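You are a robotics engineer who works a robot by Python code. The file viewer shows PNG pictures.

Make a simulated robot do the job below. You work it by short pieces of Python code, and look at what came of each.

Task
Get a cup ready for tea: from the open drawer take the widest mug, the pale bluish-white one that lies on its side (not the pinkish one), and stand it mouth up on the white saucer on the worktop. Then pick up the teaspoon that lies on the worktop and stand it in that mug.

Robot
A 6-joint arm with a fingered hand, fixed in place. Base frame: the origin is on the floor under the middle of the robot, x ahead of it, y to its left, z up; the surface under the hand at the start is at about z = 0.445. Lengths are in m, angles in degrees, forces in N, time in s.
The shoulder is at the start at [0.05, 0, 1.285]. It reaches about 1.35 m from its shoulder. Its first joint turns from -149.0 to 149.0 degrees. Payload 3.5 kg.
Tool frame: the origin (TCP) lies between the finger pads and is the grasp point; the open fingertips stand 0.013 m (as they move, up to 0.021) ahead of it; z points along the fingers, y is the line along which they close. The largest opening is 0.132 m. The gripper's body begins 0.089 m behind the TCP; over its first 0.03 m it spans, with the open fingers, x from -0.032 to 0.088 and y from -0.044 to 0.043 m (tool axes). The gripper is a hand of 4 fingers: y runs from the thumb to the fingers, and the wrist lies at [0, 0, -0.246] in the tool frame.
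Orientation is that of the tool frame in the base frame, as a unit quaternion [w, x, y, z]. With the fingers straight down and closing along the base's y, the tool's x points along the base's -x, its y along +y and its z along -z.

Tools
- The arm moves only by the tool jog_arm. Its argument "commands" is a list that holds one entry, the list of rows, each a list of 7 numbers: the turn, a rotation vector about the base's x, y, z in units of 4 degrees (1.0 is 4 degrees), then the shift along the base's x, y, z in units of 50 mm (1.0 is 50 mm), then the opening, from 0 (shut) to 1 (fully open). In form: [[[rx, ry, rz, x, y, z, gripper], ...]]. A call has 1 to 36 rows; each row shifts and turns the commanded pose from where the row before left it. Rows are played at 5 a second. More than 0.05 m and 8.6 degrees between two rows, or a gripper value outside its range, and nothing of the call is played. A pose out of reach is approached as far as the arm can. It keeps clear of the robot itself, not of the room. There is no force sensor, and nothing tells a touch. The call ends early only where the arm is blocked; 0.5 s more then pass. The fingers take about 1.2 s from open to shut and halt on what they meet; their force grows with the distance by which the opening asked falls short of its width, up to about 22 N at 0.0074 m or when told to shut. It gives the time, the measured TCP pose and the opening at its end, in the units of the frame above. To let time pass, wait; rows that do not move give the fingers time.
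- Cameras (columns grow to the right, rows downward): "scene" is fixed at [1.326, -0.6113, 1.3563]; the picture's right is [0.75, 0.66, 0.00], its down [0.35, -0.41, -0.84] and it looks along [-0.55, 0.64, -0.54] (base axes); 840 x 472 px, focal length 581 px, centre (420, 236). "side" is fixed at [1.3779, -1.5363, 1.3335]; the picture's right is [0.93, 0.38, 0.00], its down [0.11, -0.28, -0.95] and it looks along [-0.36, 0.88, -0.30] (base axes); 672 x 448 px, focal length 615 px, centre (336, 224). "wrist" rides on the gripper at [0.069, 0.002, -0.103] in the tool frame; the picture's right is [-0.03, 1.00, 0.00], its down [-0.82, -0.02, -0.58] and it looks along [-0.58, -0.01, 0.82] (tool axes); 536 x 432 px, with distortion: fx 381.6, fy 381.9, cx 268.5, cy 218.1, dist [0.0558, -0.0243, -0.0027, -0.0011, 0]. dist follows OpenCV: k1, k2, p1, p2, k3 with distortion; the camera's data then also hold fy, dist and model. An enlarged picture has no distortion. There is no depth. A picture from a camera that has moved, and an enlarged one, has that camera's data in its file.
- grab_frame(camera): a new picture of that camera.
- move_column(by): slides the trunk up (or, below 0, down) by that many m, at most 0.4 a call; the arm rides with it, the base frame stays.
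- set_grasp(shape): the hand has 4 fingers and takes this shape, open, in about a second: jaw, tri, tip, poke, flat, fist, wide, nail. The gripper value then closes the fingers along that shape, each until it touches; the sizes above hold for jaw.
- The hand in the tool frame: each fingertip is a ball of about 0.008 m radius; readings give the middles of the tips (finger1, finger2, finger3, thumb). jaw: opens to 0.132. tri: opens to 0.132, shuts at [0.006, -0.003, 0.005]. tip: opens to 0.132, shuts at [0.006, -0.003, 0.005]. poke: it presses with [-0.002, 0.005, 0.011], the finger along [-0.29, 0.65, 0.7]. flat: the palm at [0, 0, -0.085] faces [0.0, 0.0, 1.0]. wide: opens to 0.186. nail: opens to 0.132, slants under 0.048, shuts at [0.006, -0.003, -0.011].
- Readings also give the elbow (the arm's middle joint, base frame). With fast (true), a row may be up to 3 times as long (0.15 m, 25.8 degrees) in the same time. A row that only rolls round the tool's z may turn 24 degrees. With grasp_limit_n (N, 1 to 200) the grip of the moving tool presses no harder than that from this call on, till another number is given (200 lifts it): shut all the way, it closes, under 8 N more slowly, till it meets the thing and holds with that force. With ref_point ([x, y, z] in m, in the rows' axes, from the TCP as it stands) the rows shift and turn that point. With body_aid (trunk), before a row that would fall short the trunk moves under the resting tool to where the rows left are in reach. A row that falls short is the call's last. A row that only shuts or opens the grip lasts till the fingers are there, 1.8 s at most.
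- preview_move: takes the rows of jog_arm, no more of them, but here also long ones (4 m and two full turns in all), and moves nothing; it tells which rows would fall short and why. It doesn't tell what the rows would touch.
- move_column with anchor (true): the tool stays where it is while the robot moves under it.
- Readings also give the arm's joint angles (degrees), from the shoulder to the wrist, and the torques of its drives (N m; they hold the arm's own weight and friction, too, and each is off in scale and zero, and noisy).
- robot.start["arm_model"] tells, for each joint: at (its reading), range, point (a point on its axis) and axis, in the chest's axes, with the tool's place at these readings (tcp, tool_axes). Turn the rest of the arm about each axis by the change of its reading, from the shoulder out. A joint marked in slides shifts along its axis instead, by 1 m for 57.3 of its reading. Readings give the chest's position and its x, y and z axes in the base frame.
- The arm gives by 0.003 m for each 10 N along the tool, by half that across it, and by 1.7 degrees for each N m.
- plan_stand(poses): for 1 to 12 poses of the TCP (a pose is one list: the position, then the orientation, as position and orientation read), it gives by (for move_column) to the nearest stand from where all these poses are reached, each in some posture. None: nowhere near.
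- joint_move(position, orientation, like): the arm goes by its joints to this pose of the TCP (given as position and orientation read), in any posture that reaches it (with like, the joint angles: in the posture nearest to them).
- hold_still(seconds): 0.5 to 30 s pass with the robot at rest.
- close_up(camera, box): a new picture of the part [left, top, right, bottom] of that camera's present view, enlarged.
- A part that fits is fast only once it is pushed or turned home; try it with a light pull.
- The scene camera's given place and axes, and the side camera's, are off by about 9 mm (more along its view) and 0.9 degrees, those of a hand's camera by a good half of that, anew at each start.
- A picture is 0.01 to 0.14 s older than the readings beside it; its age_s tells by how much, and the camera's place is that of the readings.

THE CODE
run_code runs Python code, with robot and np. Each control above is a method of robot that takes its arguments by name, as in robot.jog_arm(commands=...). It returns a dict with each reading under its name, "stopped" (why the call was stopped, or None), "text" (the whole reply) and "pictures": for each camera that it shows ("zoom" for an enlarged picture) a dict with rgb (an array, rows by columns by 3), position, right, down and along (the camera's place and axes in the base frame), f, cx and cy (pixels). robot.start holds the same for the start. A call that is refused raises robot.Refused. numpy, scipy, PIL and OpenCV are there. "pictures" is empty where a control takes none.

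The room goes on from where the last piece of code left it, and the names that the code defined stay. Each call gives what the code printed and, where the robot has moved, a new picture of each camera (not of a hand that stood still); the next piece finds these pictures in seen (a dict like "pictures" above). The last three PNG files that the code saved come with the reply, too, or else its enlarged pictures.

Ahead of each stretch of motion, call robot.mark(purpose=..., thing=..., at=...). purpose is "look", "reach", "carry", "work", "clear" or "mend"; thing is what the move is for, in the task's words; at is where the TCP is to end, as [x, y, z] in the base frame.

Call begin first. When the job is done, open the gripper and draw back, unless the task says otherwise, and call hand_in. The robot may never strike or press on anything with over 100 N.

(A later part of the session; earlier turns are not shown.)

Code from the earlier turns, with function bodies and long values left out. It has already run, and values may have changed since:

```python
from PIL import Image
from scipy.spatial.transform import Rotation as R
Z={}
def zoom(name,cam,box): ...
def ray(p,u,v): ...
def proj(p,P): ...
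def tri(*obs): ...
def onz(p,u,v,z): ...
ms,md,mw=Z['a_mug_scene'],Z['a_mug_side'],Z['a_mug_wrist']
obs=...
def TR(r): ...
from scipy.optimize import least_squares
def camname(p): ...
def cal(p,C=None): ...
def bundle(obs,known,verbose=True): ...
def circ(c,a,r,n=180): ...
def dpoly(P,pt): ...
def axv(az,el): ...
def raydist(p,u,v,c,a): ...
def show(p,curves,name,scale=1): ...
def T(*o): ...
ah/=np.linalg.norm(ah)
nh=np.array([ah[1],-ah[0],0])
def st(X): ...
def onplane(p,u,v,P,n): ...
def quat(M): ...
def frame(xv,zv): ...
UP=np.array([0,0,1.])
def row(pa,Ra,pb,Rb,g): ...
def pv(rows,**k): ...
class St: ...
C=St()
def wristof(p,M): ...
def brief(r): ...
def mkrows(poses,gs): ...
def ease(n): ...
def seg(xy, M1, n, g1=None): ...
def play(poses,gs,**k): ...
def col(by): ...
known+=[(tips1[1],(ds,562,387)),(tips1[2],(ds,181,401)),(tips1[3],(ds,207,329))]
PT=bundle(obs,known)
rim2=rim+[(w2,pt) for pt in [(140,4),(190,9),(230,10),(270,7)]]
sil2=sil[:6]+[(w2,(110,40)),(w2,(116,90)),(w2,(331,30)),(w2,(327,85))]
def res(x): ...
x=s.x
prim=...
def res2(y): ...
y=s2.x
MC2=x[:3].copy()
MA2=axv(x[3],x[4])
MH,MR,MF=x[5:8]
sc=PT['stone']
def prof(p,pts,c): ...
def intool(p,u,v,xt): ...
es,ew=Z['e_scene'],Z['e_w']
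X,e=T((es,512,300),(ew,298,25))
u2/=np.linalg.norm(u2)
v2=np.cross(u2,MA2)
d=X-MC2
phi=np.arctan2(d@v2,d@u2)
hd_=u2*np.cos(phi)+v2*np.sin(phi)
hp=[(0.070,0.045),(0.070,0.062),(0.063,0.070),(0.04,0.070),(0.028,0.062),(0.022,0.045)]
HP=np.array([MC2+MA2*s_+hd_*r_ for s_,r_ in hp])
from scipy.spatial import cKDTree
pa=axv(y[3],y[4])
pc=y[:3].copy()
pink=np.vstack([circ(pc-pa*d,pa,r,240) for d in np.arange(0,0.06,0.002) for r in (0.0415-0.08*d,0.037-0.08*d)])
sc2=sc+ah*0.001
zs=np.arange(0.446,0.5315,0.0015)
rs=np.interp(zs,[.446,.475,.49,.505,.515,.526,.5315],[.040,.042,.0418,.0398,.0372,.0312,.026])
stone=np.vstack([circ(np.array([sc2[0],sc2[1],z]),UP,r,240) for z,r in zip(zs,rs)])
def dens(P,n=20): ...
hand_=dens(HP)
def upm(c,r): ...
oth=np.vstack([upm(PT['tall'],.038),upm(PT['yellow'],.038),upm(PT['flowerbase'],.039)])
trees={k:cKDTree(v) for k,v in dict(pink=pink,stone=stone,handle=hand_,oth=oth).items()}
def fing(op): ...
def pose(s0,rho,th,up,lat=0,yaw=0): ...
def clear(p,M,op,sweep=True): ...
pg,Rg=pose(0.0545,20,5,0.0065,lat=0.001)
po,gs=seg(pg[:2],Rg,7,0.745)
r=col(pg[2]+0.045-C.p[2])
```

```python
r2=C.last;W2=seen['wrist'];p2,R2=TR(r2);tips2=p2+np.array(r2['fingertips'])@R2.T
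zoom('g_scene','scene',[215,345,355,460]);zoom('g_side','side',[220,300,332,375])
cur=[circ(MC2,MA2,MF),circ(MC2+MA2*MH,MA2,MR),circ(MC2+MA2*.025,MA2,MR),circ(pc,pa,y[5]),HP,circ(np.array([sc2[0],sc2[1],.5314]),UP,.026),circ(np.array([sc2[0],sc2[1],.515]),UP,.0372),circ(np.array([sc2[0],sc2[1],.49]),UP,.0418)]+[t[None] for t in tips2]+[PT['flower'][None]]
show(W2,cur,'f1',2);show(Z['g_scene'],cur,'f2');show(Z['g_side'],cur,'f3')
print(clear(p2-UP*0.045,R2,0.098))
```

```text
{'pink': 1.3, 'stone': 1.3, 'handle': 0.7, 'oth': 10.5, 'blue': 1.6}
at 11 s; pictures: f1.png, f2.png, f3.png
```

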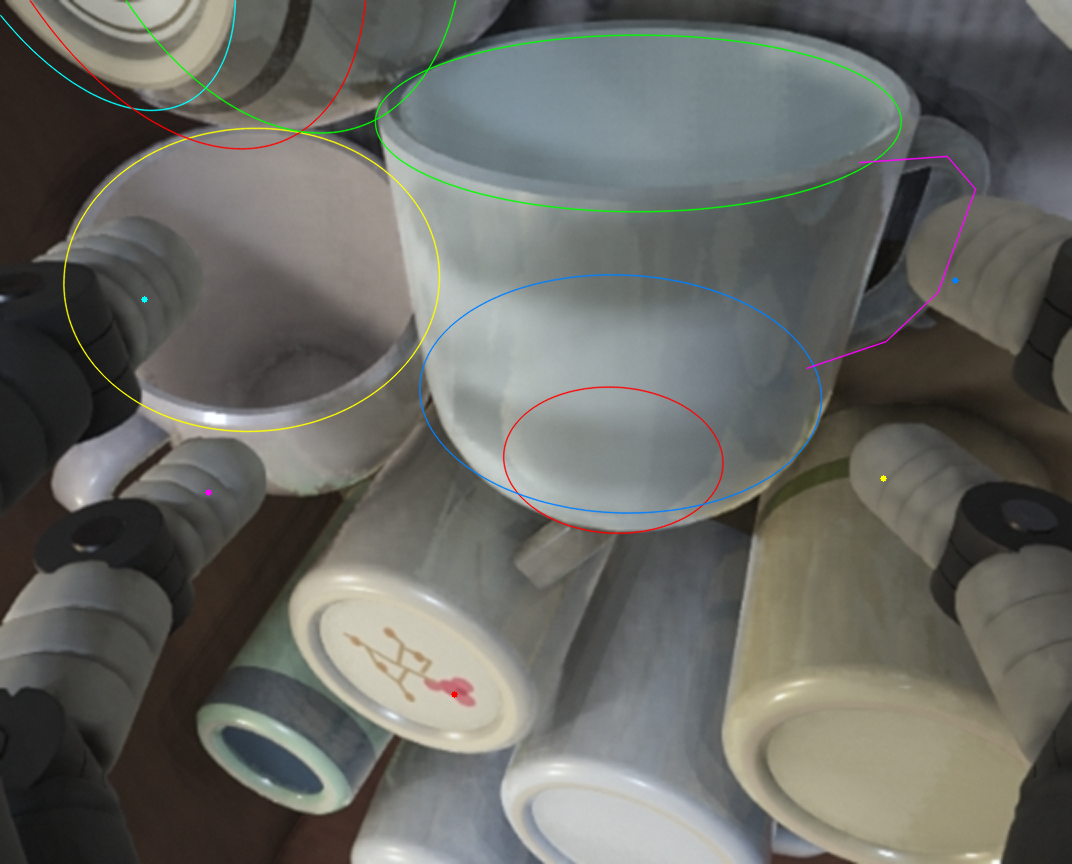

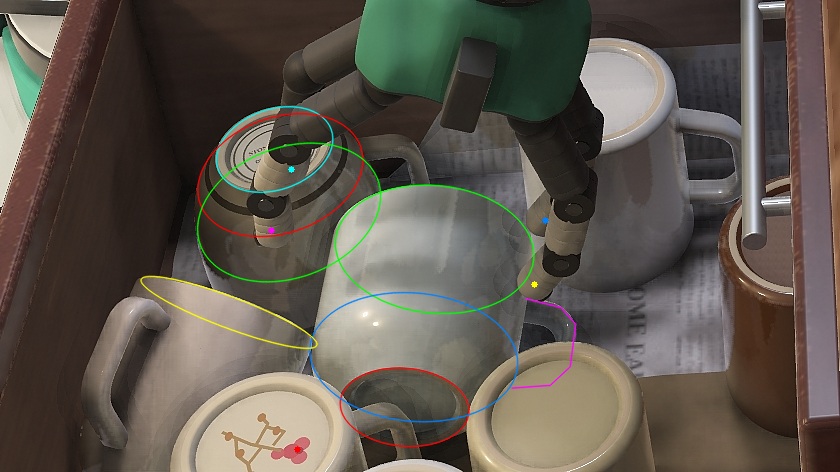

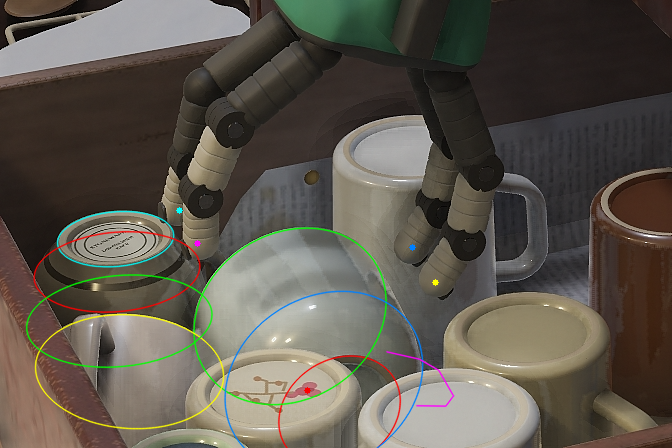

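```python
def h(u,v): return ((u+.5)/2-.5,(v+.5)/2-.5)
ft=np.array([[.0177,.057,.0047],[-.0177,.057,.0047],[-.0177,-.057,.0047],[.0177,-.057,.0047]]);tips2=p2+ft@R2.T
known+=[(tips2[0],(W2,*h(966,252))),(tips2[1],(W2,*h(897,469))),(tips2[2],(W2,*h(219,482))),(tips2[3],(W2,*h(146,270)))]
known+=[(tips2[1],(Z['g_scene'],537,285)),(tips2[2],(Z['g_scene'],272,231)),(tips2[1],(Z['g_side'],436,282)),(tips2[2],(Z['g_side'],199,244)),(tips2[0],(Z['g_side'],412,246))]
obs['flower'].append((W2,*h(458,691)))
PT=bundle(obs,known)
rim2+=[(W2,h(*pt)) for pt in [(377,115),(400,80),(470,43),(560,24),(660,20),(780,32),(870,62),(920,105),(900,150),(820,187),(700,202),(600,199),(480,178),(400,143)]]
sil2+=[(W2,h(397,230)),(W2,h(415,320)),(W2,h(880,240)),(W2,h(851,330))]
s=least_squares(res,x,x_scale=[.01]*3+[.1,.1]+[.01]*3,loss='soft_l1')
x=s.x;print(x[:3],st(x[:3]),np.degrees(x[3:5]),x[5:]);print(res(x).round(1))
prim+=[(W2,h(*pt)) for pt in [(72,230),(110,178),(180,137),(250,126),(330,136),(375,158),(400,370),(330,410),(230,426),(160,412)]]
s2=least_squares(res2,y,x_scale=[.01]*3+[.1,.1,.01],loss='soft_l1');y=s2.x
print('pink',st(y[:3]),np.degrees(y[3:5]),y[5],res2(y).round(1))
MC2=x[:3].copy();MA2=axv(x[3],x[4]);MH,MR,MF=x[5:8];u2=np.cross(MA2,UP);u2/=np.linalg.norm(u2);v2=np.cross(u2,MA2)
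pa=axv(y[3],y[4]);pc=y[:3].copy();sc2=PT['stone']+ah*.001
phi=np.radians(-25);hd_=u2*np.cos(phi)+v2*np.sin(phi);HP=np.array([MC2+MA2*s_+hd_*r_ for s_,r_ in hp])
cur=[circ(MC2,MA2,MF),circ(MC2+MA2*MH,MA2,MR),circ(MC2+MA2*.025,MA2,MR),circ(pc,pa,y[5]),HP,circ(np.array([sc2[0],sc2[1],.5314]),UP,.026),circ(np.array([sc2[0],sc2[1],.515]),UP,.0372),circ(np.array([sc2[0],sc2[1],.49]),UP,.0418)]+[t[None] for t in tips2]+[PT['flower'][None]]
show(W2,cur,'f1',2);show(Z['g_scene'],cur,'f2')
pink=np.vstack([circ(pc-pa*d,pa,r,240) for d in np.arange(0,0.06,0.002) for r in (0.0415-0.08*d,0.037-0.08*d)])
stone=np.vstack([circ(np.array([sc2[0],sc2[1],z]),UP,r,240) for z,r in zip(zs,rs)])
trees.update({k:cKDTree(v) for k,v in dict(pink=pink,stone=stone,handle=dens(HP)).items()})
print(st(sc2),clear(p2-UP*0.045,R2,0.098),clear(C.p-UP*0.045,C.R,0.098))
```

```text
scene [-0.004   0.0007 -0.0059] [-0.5735 -0.3362  0.3162]
side [-0.0007 -0.0022 -0.0034] [-0.1672  0.117  -0.221 ]
wrist [-0.003   0.0052  0.0107] [-0.0416 -0.0092 -0.0292]
flower [ 0.7215 -0.3474  0.5369] [[-0.4, 0.2], [0.5, 0.1], [-0.2, -0.3], [1.2, -0.7], [-0.7, 0.4]]
flowerbase [ 0.7087 -0.3554  0.5383] [[-0.5, 0.9], [-0.5, -0.7], [0.4, -0.4], [1.1, 0.2]]
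yellow [ 0.7837 -0.266   0.5342] [[-0.2, -0.7], [0.0, 0.2], [-0.5, 1.1], [-0.2, -0.9]]
white [ 0.7852 -0.3462  0.5406] [[-0.8, 0.0], [0.3, 0.7], [-0.1, -0.1]]
stone [ 0.575  -0.2568  0.5314] [[-0.2, -0.2], [0.2, 0.2]]
well [ 0.9998 -0.056   0.837 ] [[-0.2, -0.4], [-0.2, 1.1], [0.2, 0.7]]
sp_end [0.9904 0.1932 0.8328] [[-0.0, -0.0], [0.0, 0.0]]
sp_neck [1.0469 0.2694 0.8412] [[0.1, 0.0], [-0.1, -0.0]]
sp_tip [1.0775 0.3041 0.8379] [[0.1, 0.1], [-0.2, -0.1]]
h_far [ 0.7772 -0.137   0.6736] [[-0.1, 0.9], [0.1, -0.8], [0.2, -0.3]]
h_near [ 0.8746 -0.2306  0.674 ] [[0.2, -0.1], [0.2, -0.0], [-0.3, -0.3]]
tall [ 0.6667 -0.1411  0.5409] [[-0.0, -0.0], [0.0, 0.0]]
blue [ 0.9205 -0.256   0.5436] [[0.8, -0.3], [-0.4, -0.7]]
known [ 0.6684 -0.1329  1.0324] [[0.9, 0.7]]
known [ 0.7038 -0.1327  1.0332] [[-0.5, -0.4]]
known [ 0.7031 -0.281   1.0333] [[-1.4, -0.0]]
known [ 0.6689 -0.2809  1.0335] [[0.7, -0.4]]
known [ 0.6684 -0.1329  1.0324] [[0.6, 0.2]]
known [ 0.7038 -0.1327  1.0332] [[-0.1, -0.3]]
known [ 0.7031 -0.281   1.0333] [[-1.7, -0.2]]
known [ 0.6689 -0.2809  1.0335] [[0.5, -0.3]]
known [ 0.7204 -0.2199  0.6464] [[0.7, 0.0]]
known [ 0.6326 -0.304   0.6468] [[-0.2, 0.1]]
known [ 0.6081 -0.2783  0.6428] [[-0.0, 0.6]]
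known [ 0.6954 -0.1989  0.5223] [[-0.5, 1.4]]
known [ 0.7202 -0.224   0.5243] [[0.2, -0.8]]
known [ 0.6427 -0.2978  0.5635] [[-0.7, -0.8]]
known [ 0.6178 -0.2726  0.5615] [[0.0, 1.6]]
known [ 0.7202 -0.224   0.5243] [[-0.1, -1.1]]
known [ 0.6427 -0.2978  0.5635] [[1.0, -0.0]]
known [ 0.7202 -0.224   0.5243] [[0.3, -0.4]]
known [ 0.6427 -0.2978  0.5635] [[0.1, -0.0]]
known [ 0.6954 -0.1989  0.5223] [[-0.1, 1.6]]
[ 0.7037 -0.2886  0.4895] [-0.0031  0.0013  0.4895] [132.5064   2.7908] [0.0823 0.0453 0.0279]
[ 0.7  0.3  0.4  0.3  0.3  0.8  0.5  0.   0.4  0.3  0.4  0.2  0.4  0.7
  1.4  0.5  0.6  0.5  0.5  1.   0.1  0.4  0.3  0.4  0.2  1.9  1.5  0.9
  0.4  1.3  1.6  0.8  0.5  0.4  0.3  0.   0.9  0.2  0.1  0.1  0.8  0.3
  0.3  0.4  0.5  0.2 -0.4 -0.5 -0.7 -0.6 -0.3 -0.2 -1.5 -0.1  0.1 -0.6
  0.6  0.3]
pink [ 0.0387 -0.0814  0.5044] [114.2805  23.1207] 0.04086588074550898 [0.2 0.4 0.8 0.1 0.6 0.6 0.7 0.4 0.1 0.6 0.8 0.2 0.2 0.4 0.4 0.9 0.6 0.2
 0.1 0.1 0.8 1.  0.2 0.  0.2 0.1 0.6 0.7 0.9 0.4 0.5 0.1]
[ 0.1095 -0.0701  0.5314] {'pink': 1.9, 'stone': 1.3, 'handle': 0.6, 'oth': 10.5, 'blue': 1.1} {'pink': 2.8, 'stone': 1.3, 'handle': 1.4, 'oth': 9.9, 'blue': 2.8}
at 11 s; pictures: f1.png, f2.png
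```

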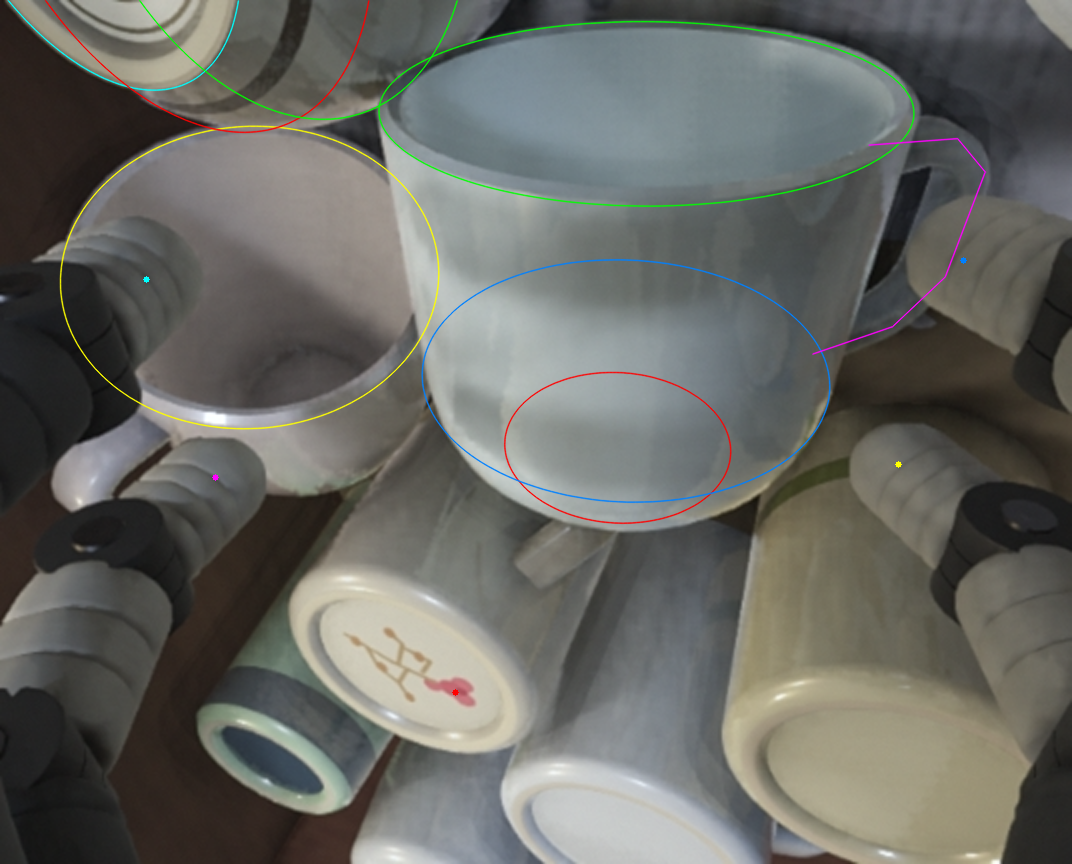

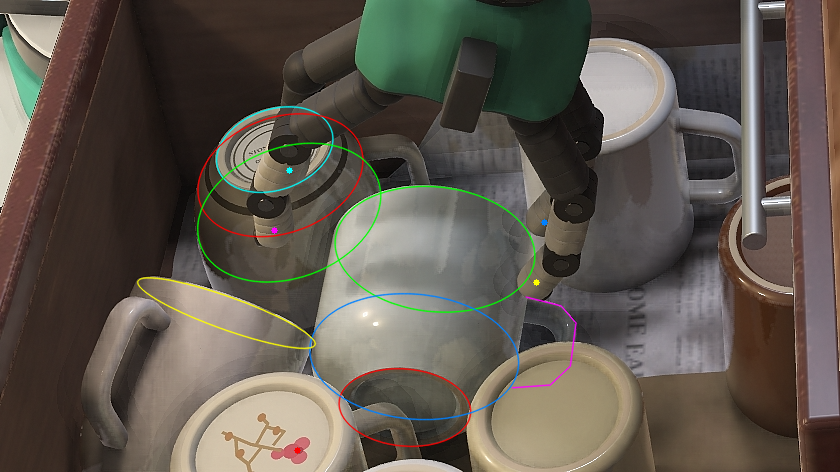

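```python
r=col(-0.045);print(r['fingertips'],r['joint torques'])
zoom('h_scene','scene',[215,360,355,460]);zoom('h_side','side',[220,310,332,385])
```

```text
t 11.8 stopped None p [ 0.6708 -0.2455  0.5027] err [ 0.0002 -0.0001  0.0004] rot [-0.1   0.1   0.12] open 0.0961 q [14.7, 0.0, 6.2, 6.2, -19.1, -97.5, -60.1] chest 0.7336
[[0.0181, 0.0574, 0.0039], [-0.0182, 0.0566, 0.0053], [-0.0176, -0.0578, 0.0048], [0.0182, -0.0564, 0.0041]] [-0.07, 0.02, -0.26, 0.0, -0.33, -0.15, -0.01]
at 12 s; pictures: scene, wrist, side, h_scene.png, h_side.png
```

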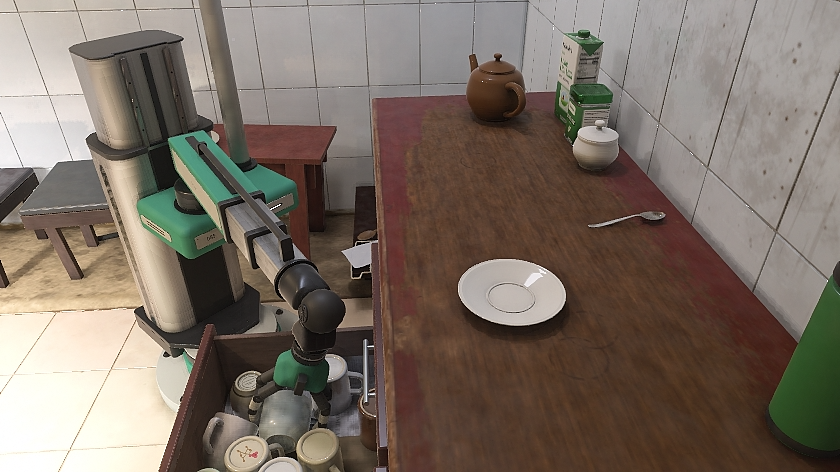

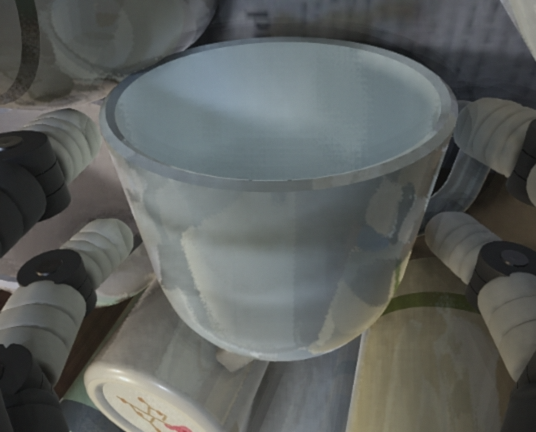

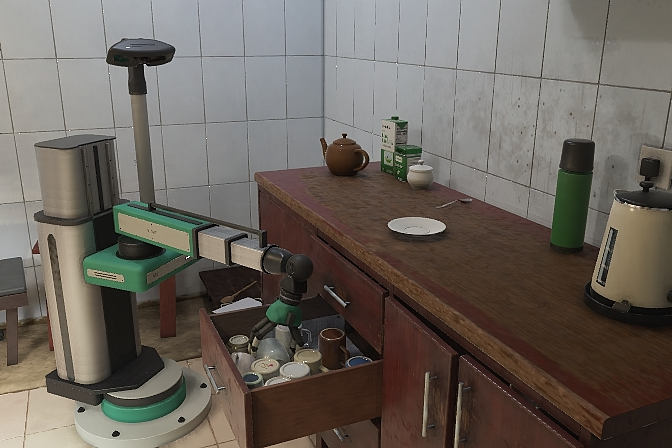

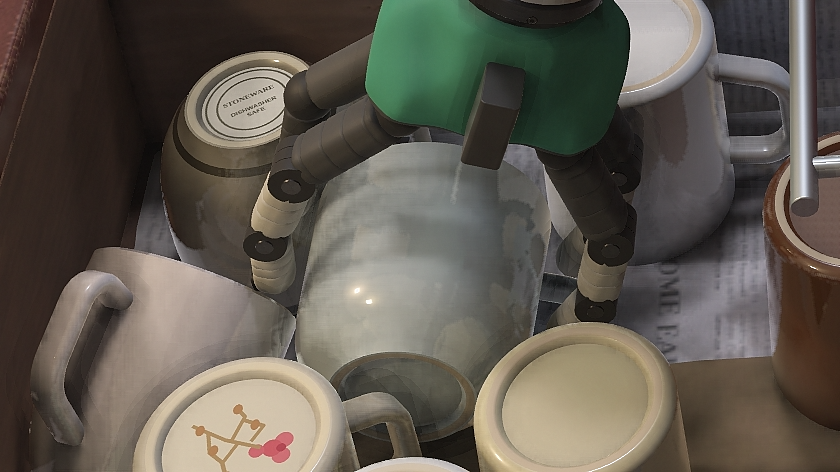

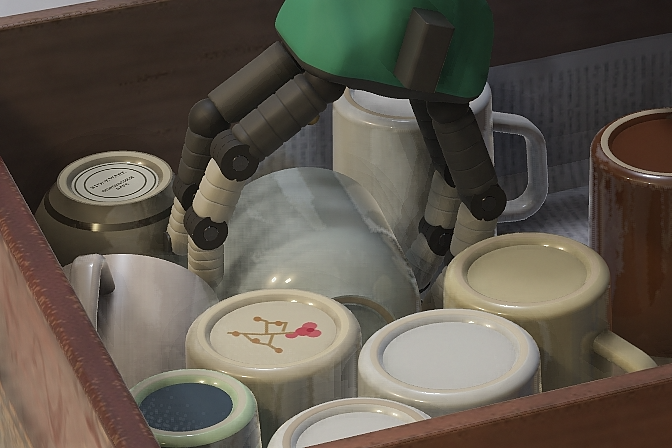

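```python
r=play([(C.p.copy(),C.R.copy())],[0.0]);print(r['fingertips'],r['joint torques'])
zoom('i_scene','scene',[215,360,355,460])
```

```text
t 12.9 stopped None p [ 0.6711 -0.2455  0.5026] err [ 0.0005 -0.0001  0.0003] rot [-0.1   0.1   0.12] open 0.0836 q [14.7, 0.0, 6.2, 6.2, -19.0, -97.4, -60.1] chest 0.7336
[[0.0178, 0.0488, 0.0051], [-0.0183, 0.0487, 0.0047], [-0.0183, -0.0494, 0.0044], [0.0174, -0.0502, 0.0048]] [0.16, 0.01, -0.7, -0.82, -0.45, -0.37, -0.02]
at 13 s; pictures: scene, wrist, side, i_scene.png
```

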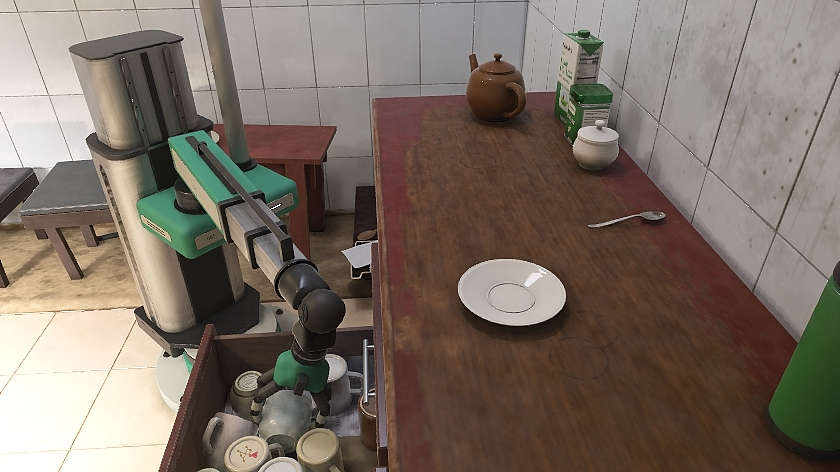

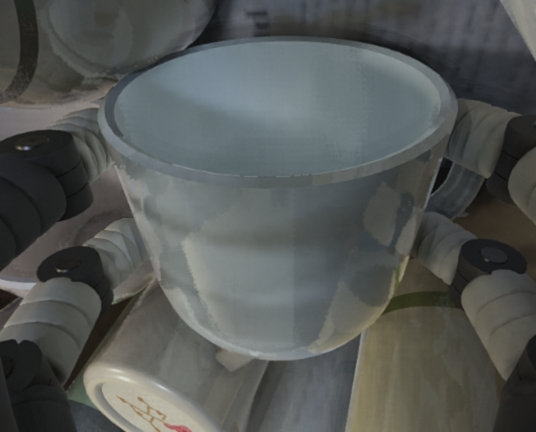

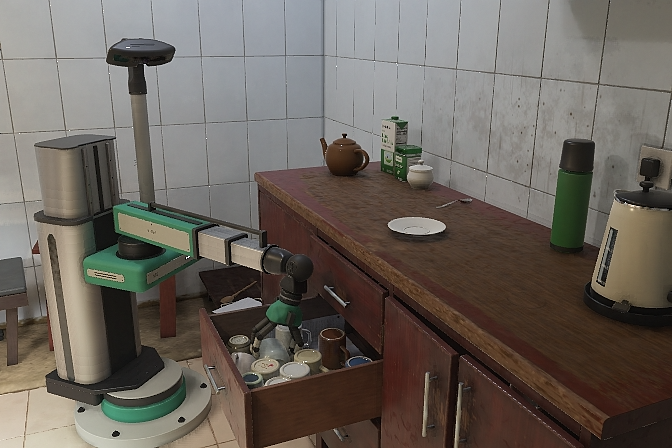

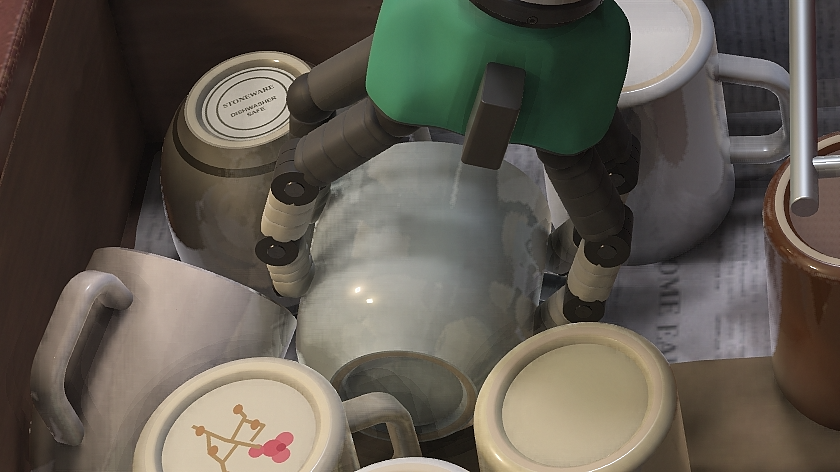

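```python
Wg=seen['wrist']
robot.mark(purpose='carry',thing='pale bluish-white mug',at=[0.99,-0.056,0.892])
Rn=R.from_rotvec(ah*np.radians(2.5)).as_matrix()@C.R
if (Rn[:,2]@nh)>(C.R[:,2]@nh): Rn=R.from_rotvec(-ah*np.radians(2.5)).as_matrix()@C.R
po,gs=seg((C.p+nh*0.006)[:2],Rn,5)
print(po[-1][0]-C.p)
play(po,gs)
r=col(0.05);print(r['fingertips'],r['joint torques'])
zoom('j_scene','scene',[200,360,355,460])
```

```text
[0.0043 0.0041 0.0039]
t 14.2 stopped None p [ 0.6754 -0.2409  0.5079] err [0.0004 0.0004 0.0017] rot [0.24 0.05 0.25] open 0.0806 q [13.7, 0.0, 6.4, 6.4, -20.8, -99.1, -59.7] chest 0.7355
t 15.2 stopped None p [ 0.6743 -0.2423  0.5587] err [-0.0007 -0.001   0.0025] rot [0.1  0.07 0.1 ] open 0.0769 q [13.8, 0.0, 6.4, 6.4, -20.8, -99.0, -59.7] chest 0.7861
[[0.0176, 0.0469, 0.0066], [-0.0181, 0.0452, 0.0052], [-0.0184, -0.0462, 0.0049], [0.0186, -0.0481, 0.0049]] [0.29, 0.02, 0.04, 0.03, -0.67, -0.21, 0.0]
at 15 s; pictures: scene, wrist, side, j_scene.png
```

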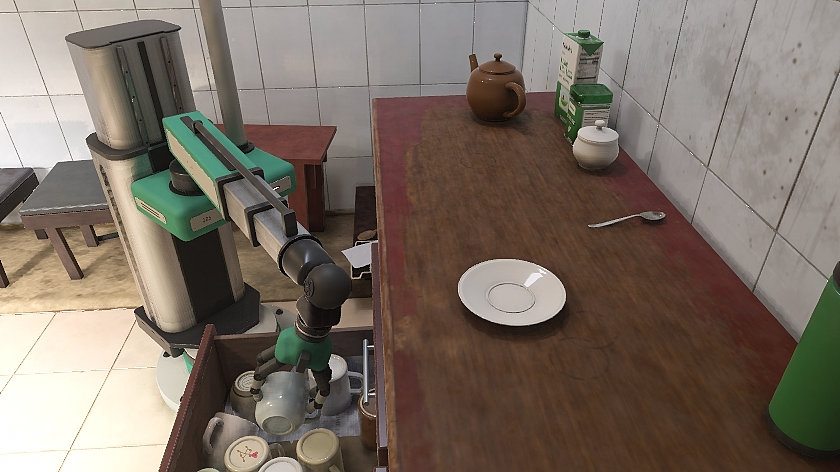

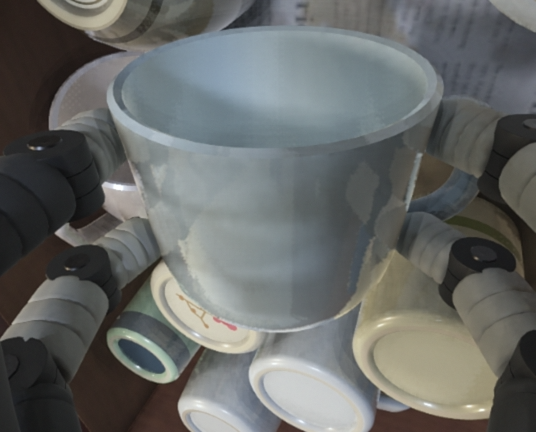

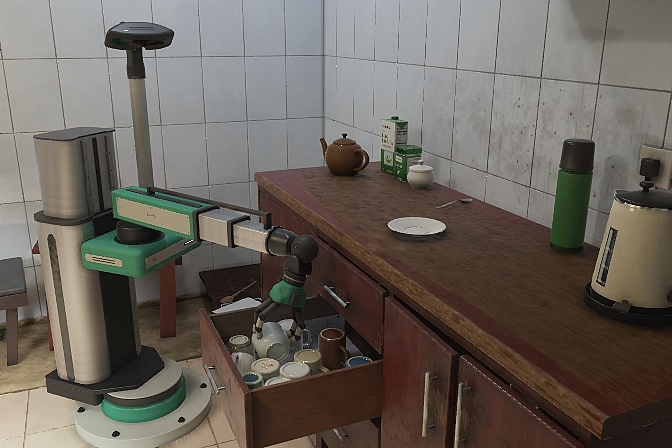

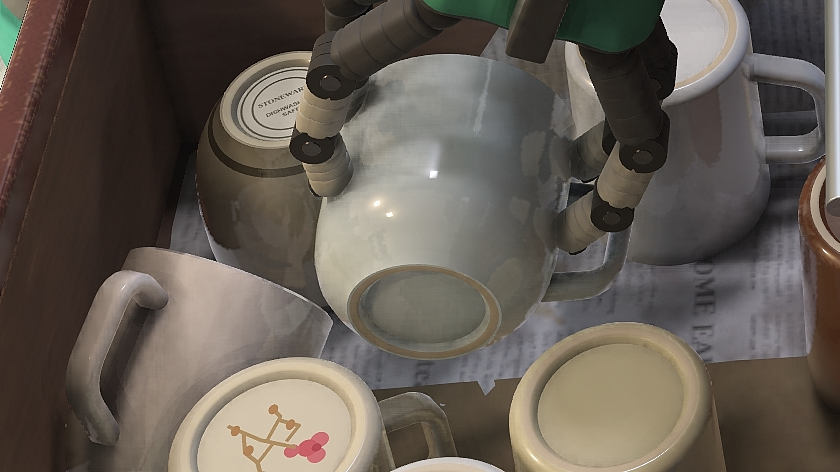

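```python
r3=C.last;p3,R3=TR(r3);W3=seen['wrist'];js=Z['j_scene']
def fitmug(rimp,footp,silp,x0,free=False):
    def f(x):
        c=x[:3];a=axv(x[3],x[4]);H,Rm,rf=(x[5:8] if free else (MH,MR,MF));o=[]
        for p,pt in rimp: q=cal(p);o.append(dpoly(proj(q,circ(c+a*H,a,Rm)),np.array(pt))/q['f']*np.linalg.norm(c+a*H-q['position']))
        for p,pt in footp: q=cal(p);o.append(dpoly(proj(q,circ(c,a,rf)),np.array(pt))/q['f']*np.linalg.norm(c-q['position']))
        for p,pt in silp: o.append(raydist(cal(p),*pt,c,a)-Rm)
        return np.array(o)*1000
    s=least_squares(f,x0,x_scale=([.01]*3+[.1,.1]+[.01]*3)[:len(x0)],loss='soft_l1')
    print('res',f(s.x).round(1));return s.x
rp=[(W3,pt) for pt in [(107,100),(125,69),(180,42),(250,28),(330,29),(400,45),(437,70),(441,95),(410,129),(350,151),(270,160),(190,155),(130,132)]]+[(js,pt) for pt in [(390,66),(440,55),(480,57),(540,80)]]
fp=[(js,pt) for pt in [(347,305),(362,279),(410,264),(460,273),(493,296),(501,320),(485,347),(440,358),(390,349),(358,329)]]
xx=fitmug(rp,fp,[],[*(MC2+[0.004,0.004,0.045]),x[3],x[4]])
c3=xx[:3];a3=axv(xx[3],xx[4]);print(st(c3),st(c3+a3*MH),np.degrees(xx[3:]));print('in tool',R3.T@(c3+a3*.0545-p3),R3.T@a3)
show(W3,[circ(c3,a3,MF),circ(c3+a3*MH,a3,MR)],'f1',2);show(js,[circ(c3,a3,MF),circ(c3+a3*MH,a3,MR)],'f2')
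r=robot.grab_frame(camera='wrist');print(r['text']);Image.fromarray(r['pictures']['wrist']['rgb']).save('f3.png')
```

```text
res [0.5 1.3 0.8 0.2 0.  0.4 0.6 0.1 0.2 0.3 0.3 0.5 0.3 0.  0.  0.1 0.1 0.3
 0.3 0.1 0.6 0.8 0.7 0.4 0.5 1.  0.5]
[-0.0032  0.0036  0.5383] [0.079  0.005  0.5416] [132.5885   2.3325]
in tool [0.0017 0.0002 0.0196] [ 0.9949  0.0007 -0.1013]
taken
at 15 s; pictures: f1.png, f2.png, f3.png
```

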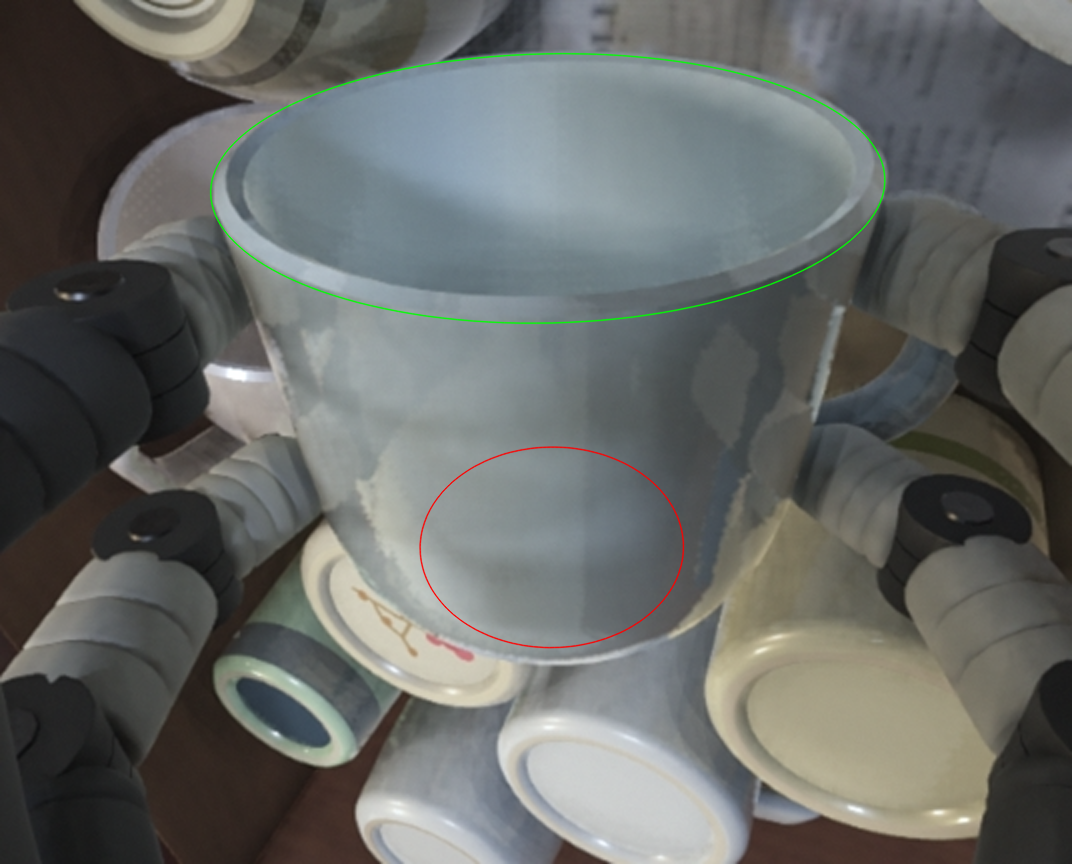

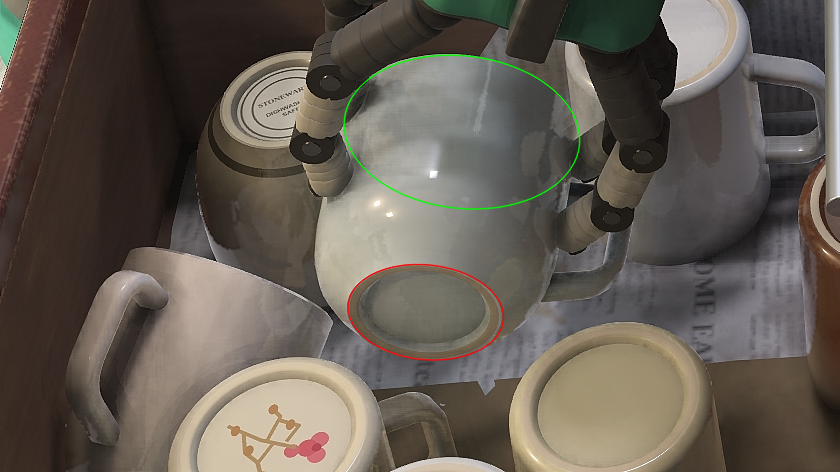

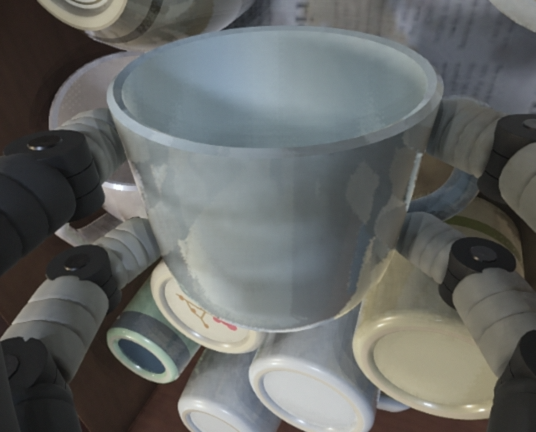

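```python
tgt=C.p+nh*0.020-UP*0.048
robot.mark(purpose='mend',thing='pale bluish-white mug',at=[float(v) for v in tgt])
po,gs=seg(tgt[:2],C.R,4)
play(po,gs)
r=col(-0.048);print(r['fingertips'],r['joint torques'])
zoom('k_scene','scene',[200,360,355,460])
```

```text
t 16.7 stopped None p [ 0.6899 -0.2275  0.5581] err [0.0004 0.     0.0019] rot [0.1  0.07 0.1 ] open 0.0769 q [12.4, 0.0, 6.7, 6.7, -20.5, -99.5, -58.4] chest 0.7859
t 17.7 stopped None p [ 0.6886 -0.229   0.5099] err [-0.0009 -0.0015  0.0017] rot [-0.1   0.16  0.12] open 0.0769 q [12.3, 0.0, 6.7, 6.7, -20.8, -99.6, -58.4] chest 0.7368
[[0.0176, 0.0459, 0.0052], [-0.0181, 0.0452, 0.0052], [-0.0184, -0.0462, 0.0049], [0.0186, -0.0481, 0.0049]] [0.59, 0.01, 0.67, 0.37, 0.26, 0.18, 0.04]
at 18 s; pictures: scene, wrist, side, k_scene.png
```

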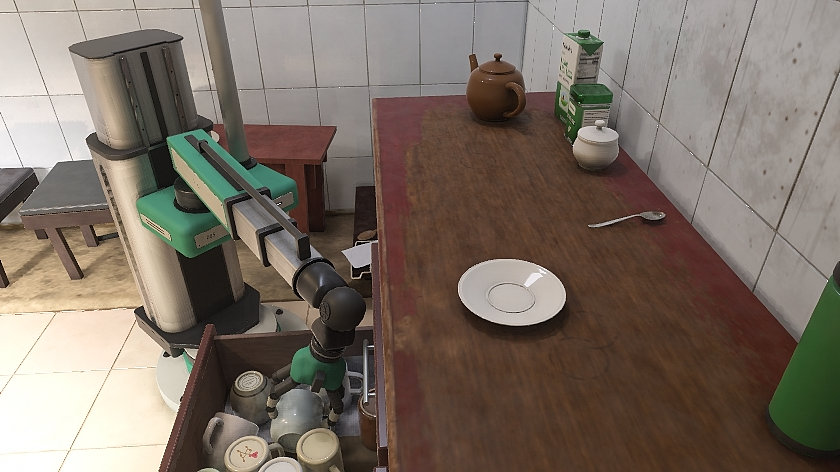

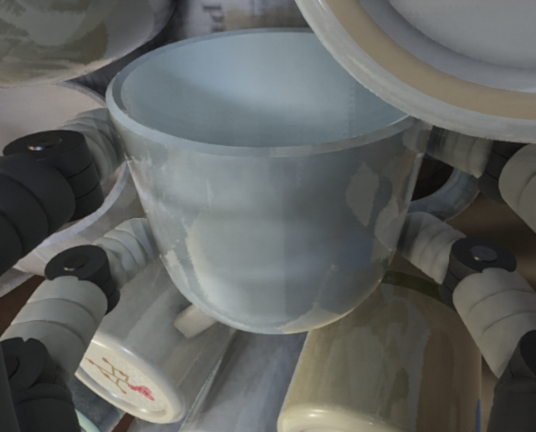

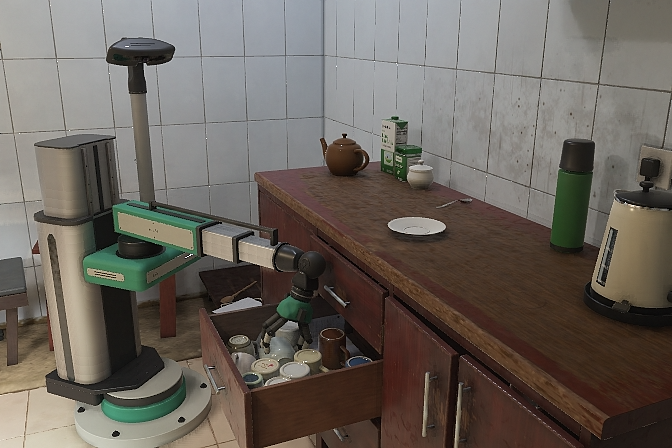

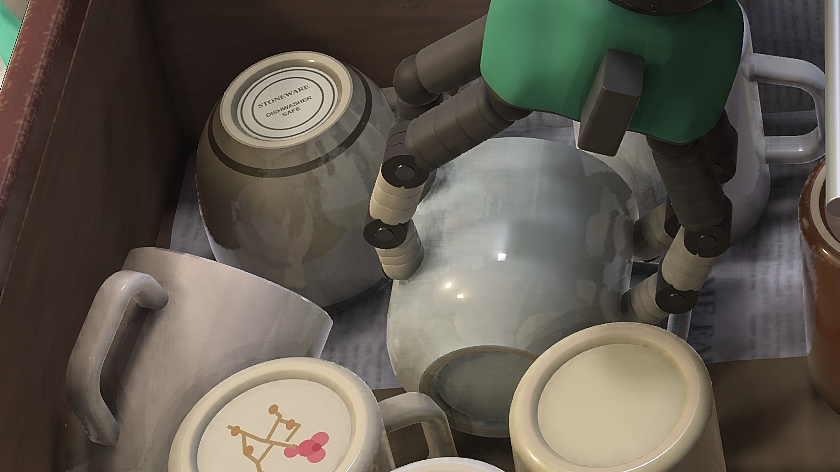

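```python
r=play([(C.p.copy(),C.R.copy())],[0.775]);print(r['fingertips'],r['joint torques'])
zoom('l_scene','scene',[200,360,355,460]);zoom('l_side','side',[220,310,332,385])
```

```text
t 19.0 stopped None p [ 0.6887 -0.229   0.5094] err [-0.0008 -0.0015  0.0012] rot [ 0.19 -0.08  0.16] open 0.1016 q [12.4, 0.0, 6.7, 6.7, -20.6, -99.4, -58.4] chest 0.7373
[[0.0189, 0.0593, 0.006], [-0.0175, 0.0584, 0.006], [-0.0182, -0.0592, 0.0048], [0.0178, -0.0596, 0.005]] [-0.07, 0.03, 0.23, -0.13, -0.39, -0.2, 0.0]
at 19 s; pictures: scene, wrist, side, l_scene.png, l_side.png
```

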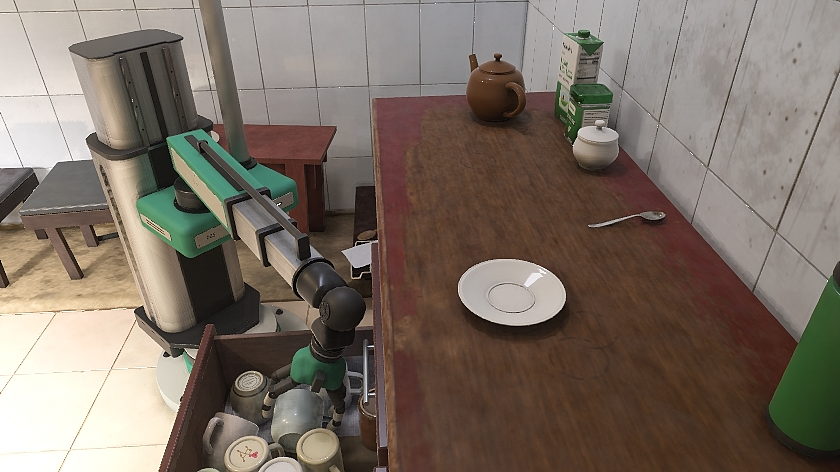

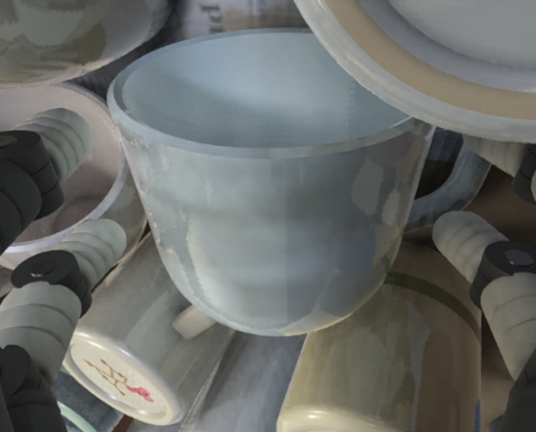

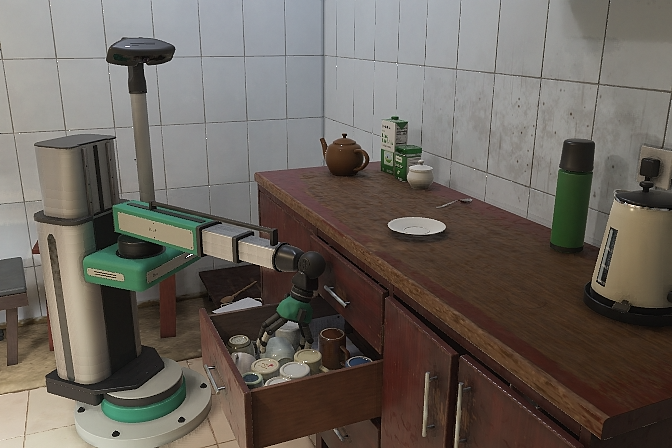

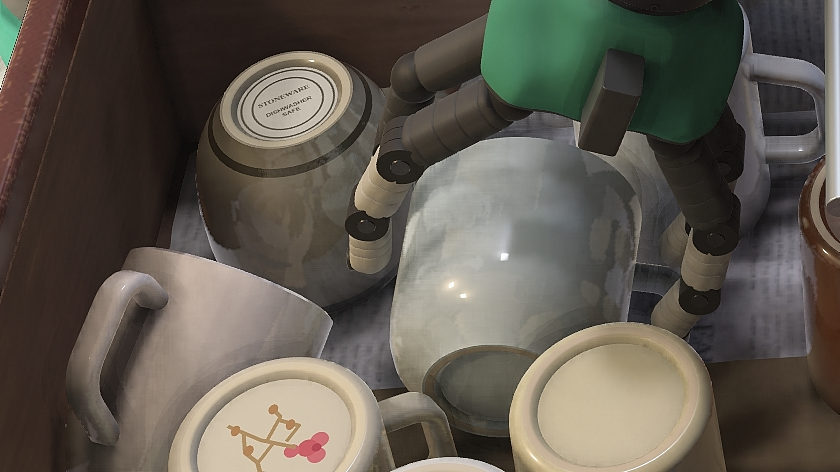

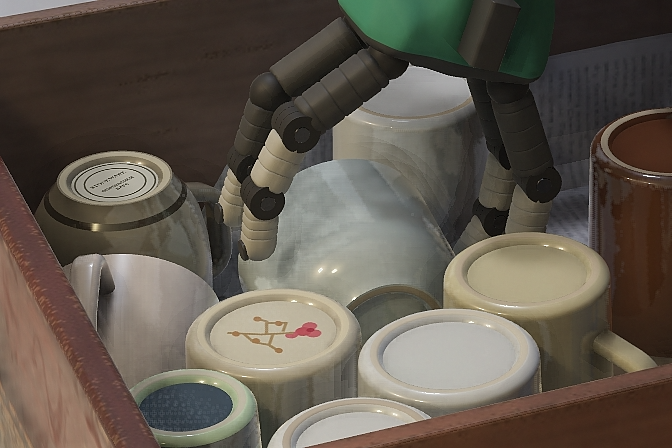

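```python
r4=C.last;p4,R4=TR(r4);W4=seen['wrist'];ls,ld=Z['l_scene'],Z['l_side']
rp=[(W4,pt) for pt in [(107,100),(126,69),(180,42),(250,29),(300,28),(410,129),(350,150),(270,158),(190,153),(130,131)]]+[(ls,pt) for pt in [(440,157),(480,140),(520,137),(570,145),(620,175),(641,210)]]+[(ld,pt) for pt in [(310,167),(350,158),(385,164)]]
fp=[(ls,pt) for pt in [(421,385),(440,358),(485,345),(530,350),(430,408),(470,431),(505,436)]]+[(ld,pt) for pt in [(350,305),(370,290),(395,284),(425,292)]]
xx=fitmug(rp,fp,[(ls,(399,255)),(ls,(632,280))],[*(MC2+nh*.022),x[3],x[4]])
MC2=xx[:3];MA2=axv(xx[3],xx[4]);print(st(MC2),st(MC2+MA2*MH),np.degrees(xx[3:]))
u2=np.cross(MA2,UP);u2/=np.linalg.norm(u2);v2=np.cross(u2,MA2)
hd_=u2*np.cos(phi)+v2*np.sin(phi);HP=np.array([MC2+MA2*s_+hd_*r_ for s_,r_ in hp]);trees['handle']=cKDTree(dens(HP))
cur=[circ(MC2,MA2,MF),circ(MC2+MA2*MH,MA2,MR),HP]
show(W4,cur,'f1',2);show(ls,cur,'f2')
for rho,up in[(0,-.006),(0,-.010),(-3,-.012),(3,-.008),(-5,-.015)]:
    for s0 in(.050,.053):
        p,M=pose(s0,rho,5,up);print(rho,up,s0,st(p),clear(p,M,0.102),clear(p,M,0.086,False),'wristz',wristof(p,M)[2].round(4))
print(wristof(C.p,C.R),wristof(p4,R4))
```

```text
res [ 2.1  2.2  0.8  0.1  0.1  0.7  0.2  0.3  0.1  0.5  1.1  1.   0.5  0.3
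  0.5  0.3  0.   0.1  0.1  0.2  0.   0.   0.6  0.1  0.5  0.4  1.2  0.3
  0.3  0.8  1.  -1. ]
[-0.0022  0.0235  0.4906] [0.08   0.0248 0.493 ] [132.6245   1.6569]
0 -0.006 0.05 [0.0482 0.0243 0.491 ] {'pink': -2.1, 'stone': 3.6, 'handle': 10.3, 'oth': 14.7, 'blue': 5.8} {'pink': 5.0, 'stone': 8.8, 'handle': 6.9, 'oth': 13.9, 'blue': -2.1} wristz 0.7367
0 -0.006 0.053 [0.0512 0.0243 0.4911] {'pink': -0.5, 'stone': 1.4, 'handle': 10.1, 'oth': 11.7, 'blue': 5.8} {'pink': 6.2, 'stone': 6.7, 'handle': 6.7, 'oth': 10.9, 'blue': -2.1} wristz 0.7368
0 -0.01 0.05 [0.0483 0.0243 0.487 ] {'pink': -2.7, 'stone': 2.8, 'handle': 6.7, 'oth': 14.0, 'blue': 5.7} {'pink': 4.3, 'stone': 8.0, 'handle': 3.3, 'oth': 13.6, 'blue': -1.6} wristz 0.7327
0 -0.01 0.053 [0.0513 0.0243 0.4871] {'pink': -1.0, 'stone': 0.5, 'handle': 6.5, 'oth': 11.0, 'blue': 5.7} {'pink': 5.7, 'stone': 5.9, 'handle': 3.1, 'oth': 10.6, 'blue': -1.6} wristz 0.7328
-3 -0.012 0.05 [0.0484 0.0246 0.4851] {'pink': -3.6, 'stone': 1.6, 'handle': 7.9, 'oth': 13.9, 'blue': 5.0} {'pink': 2.6, 'stone': 6.9, 'handle': 4.2, 'oth': 13.6, 'blue': -1.4} wristz 0.7304
-3 -0.012 0.053 [0.0514 0.0247 0.4851] {'pink': -1.7, 'stone': -0.6, 'handle': 7.8, 'oth': 11.0, 'blue': 5.0} {'pink': 4.3, 'stone': 4.8, 'handle': 4.0, 'oth': 10.6, 'blue': -1.4} wristz 0.7305
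3 -0.008 0.05 [0.0483 0.0241 0.489 ] {'pink': -1.8, 'stone': 4.5, 'handle': 5.5, 'oth': 14.2, 'blue': 5.2} {'pink': 5.5, 'stone': 9.5, 'handle': 2.5, 'oth': 13.6, 'blue': -1.8} wristz 0.7344
3 -0.008 0.053 [0.0513 0.0241 0.4891] {'pink': -0.3, 'stone': 2.3, 'handle': 5.3, 'oth': 11.3, 'blue': 5.2} {'pink': 6.6, 'stone': 7.6, 'handle': 2.3, 'oth': 10.6, 'blue': -1.8} wristz 0.7345
-5 -0.015 0.05 [0.0485 0.0251 0.4821] {'pink': -4.5, 'stone': 0.8, 'handle': 7.4, 'oth': 13.7, 'blue': 4.1} {'pink': 1.7, 'stone': 6.2, 'handle': 3.4, 'oth': 13.6, 'blue': -1.0} wristz 0.7268
-5 -0.015 0.053 [0.0515 0.0252 0.4822] {'pink': -2.3, 'stone': -1.4, 'handle': 7.2, 'oth': 10.7, 'blue': 4.1} {'pink': 3.2, 'stone': 4.1, 'handle': 3.2, 'oth': 10.6, 'blue': -1.0} wristz 0.7269
[ 0.7477 -0.1523  0.7352] [ 0.7464 -0.1543  0.7367]
at 19 s; pictures: f1.png, f2.png
```

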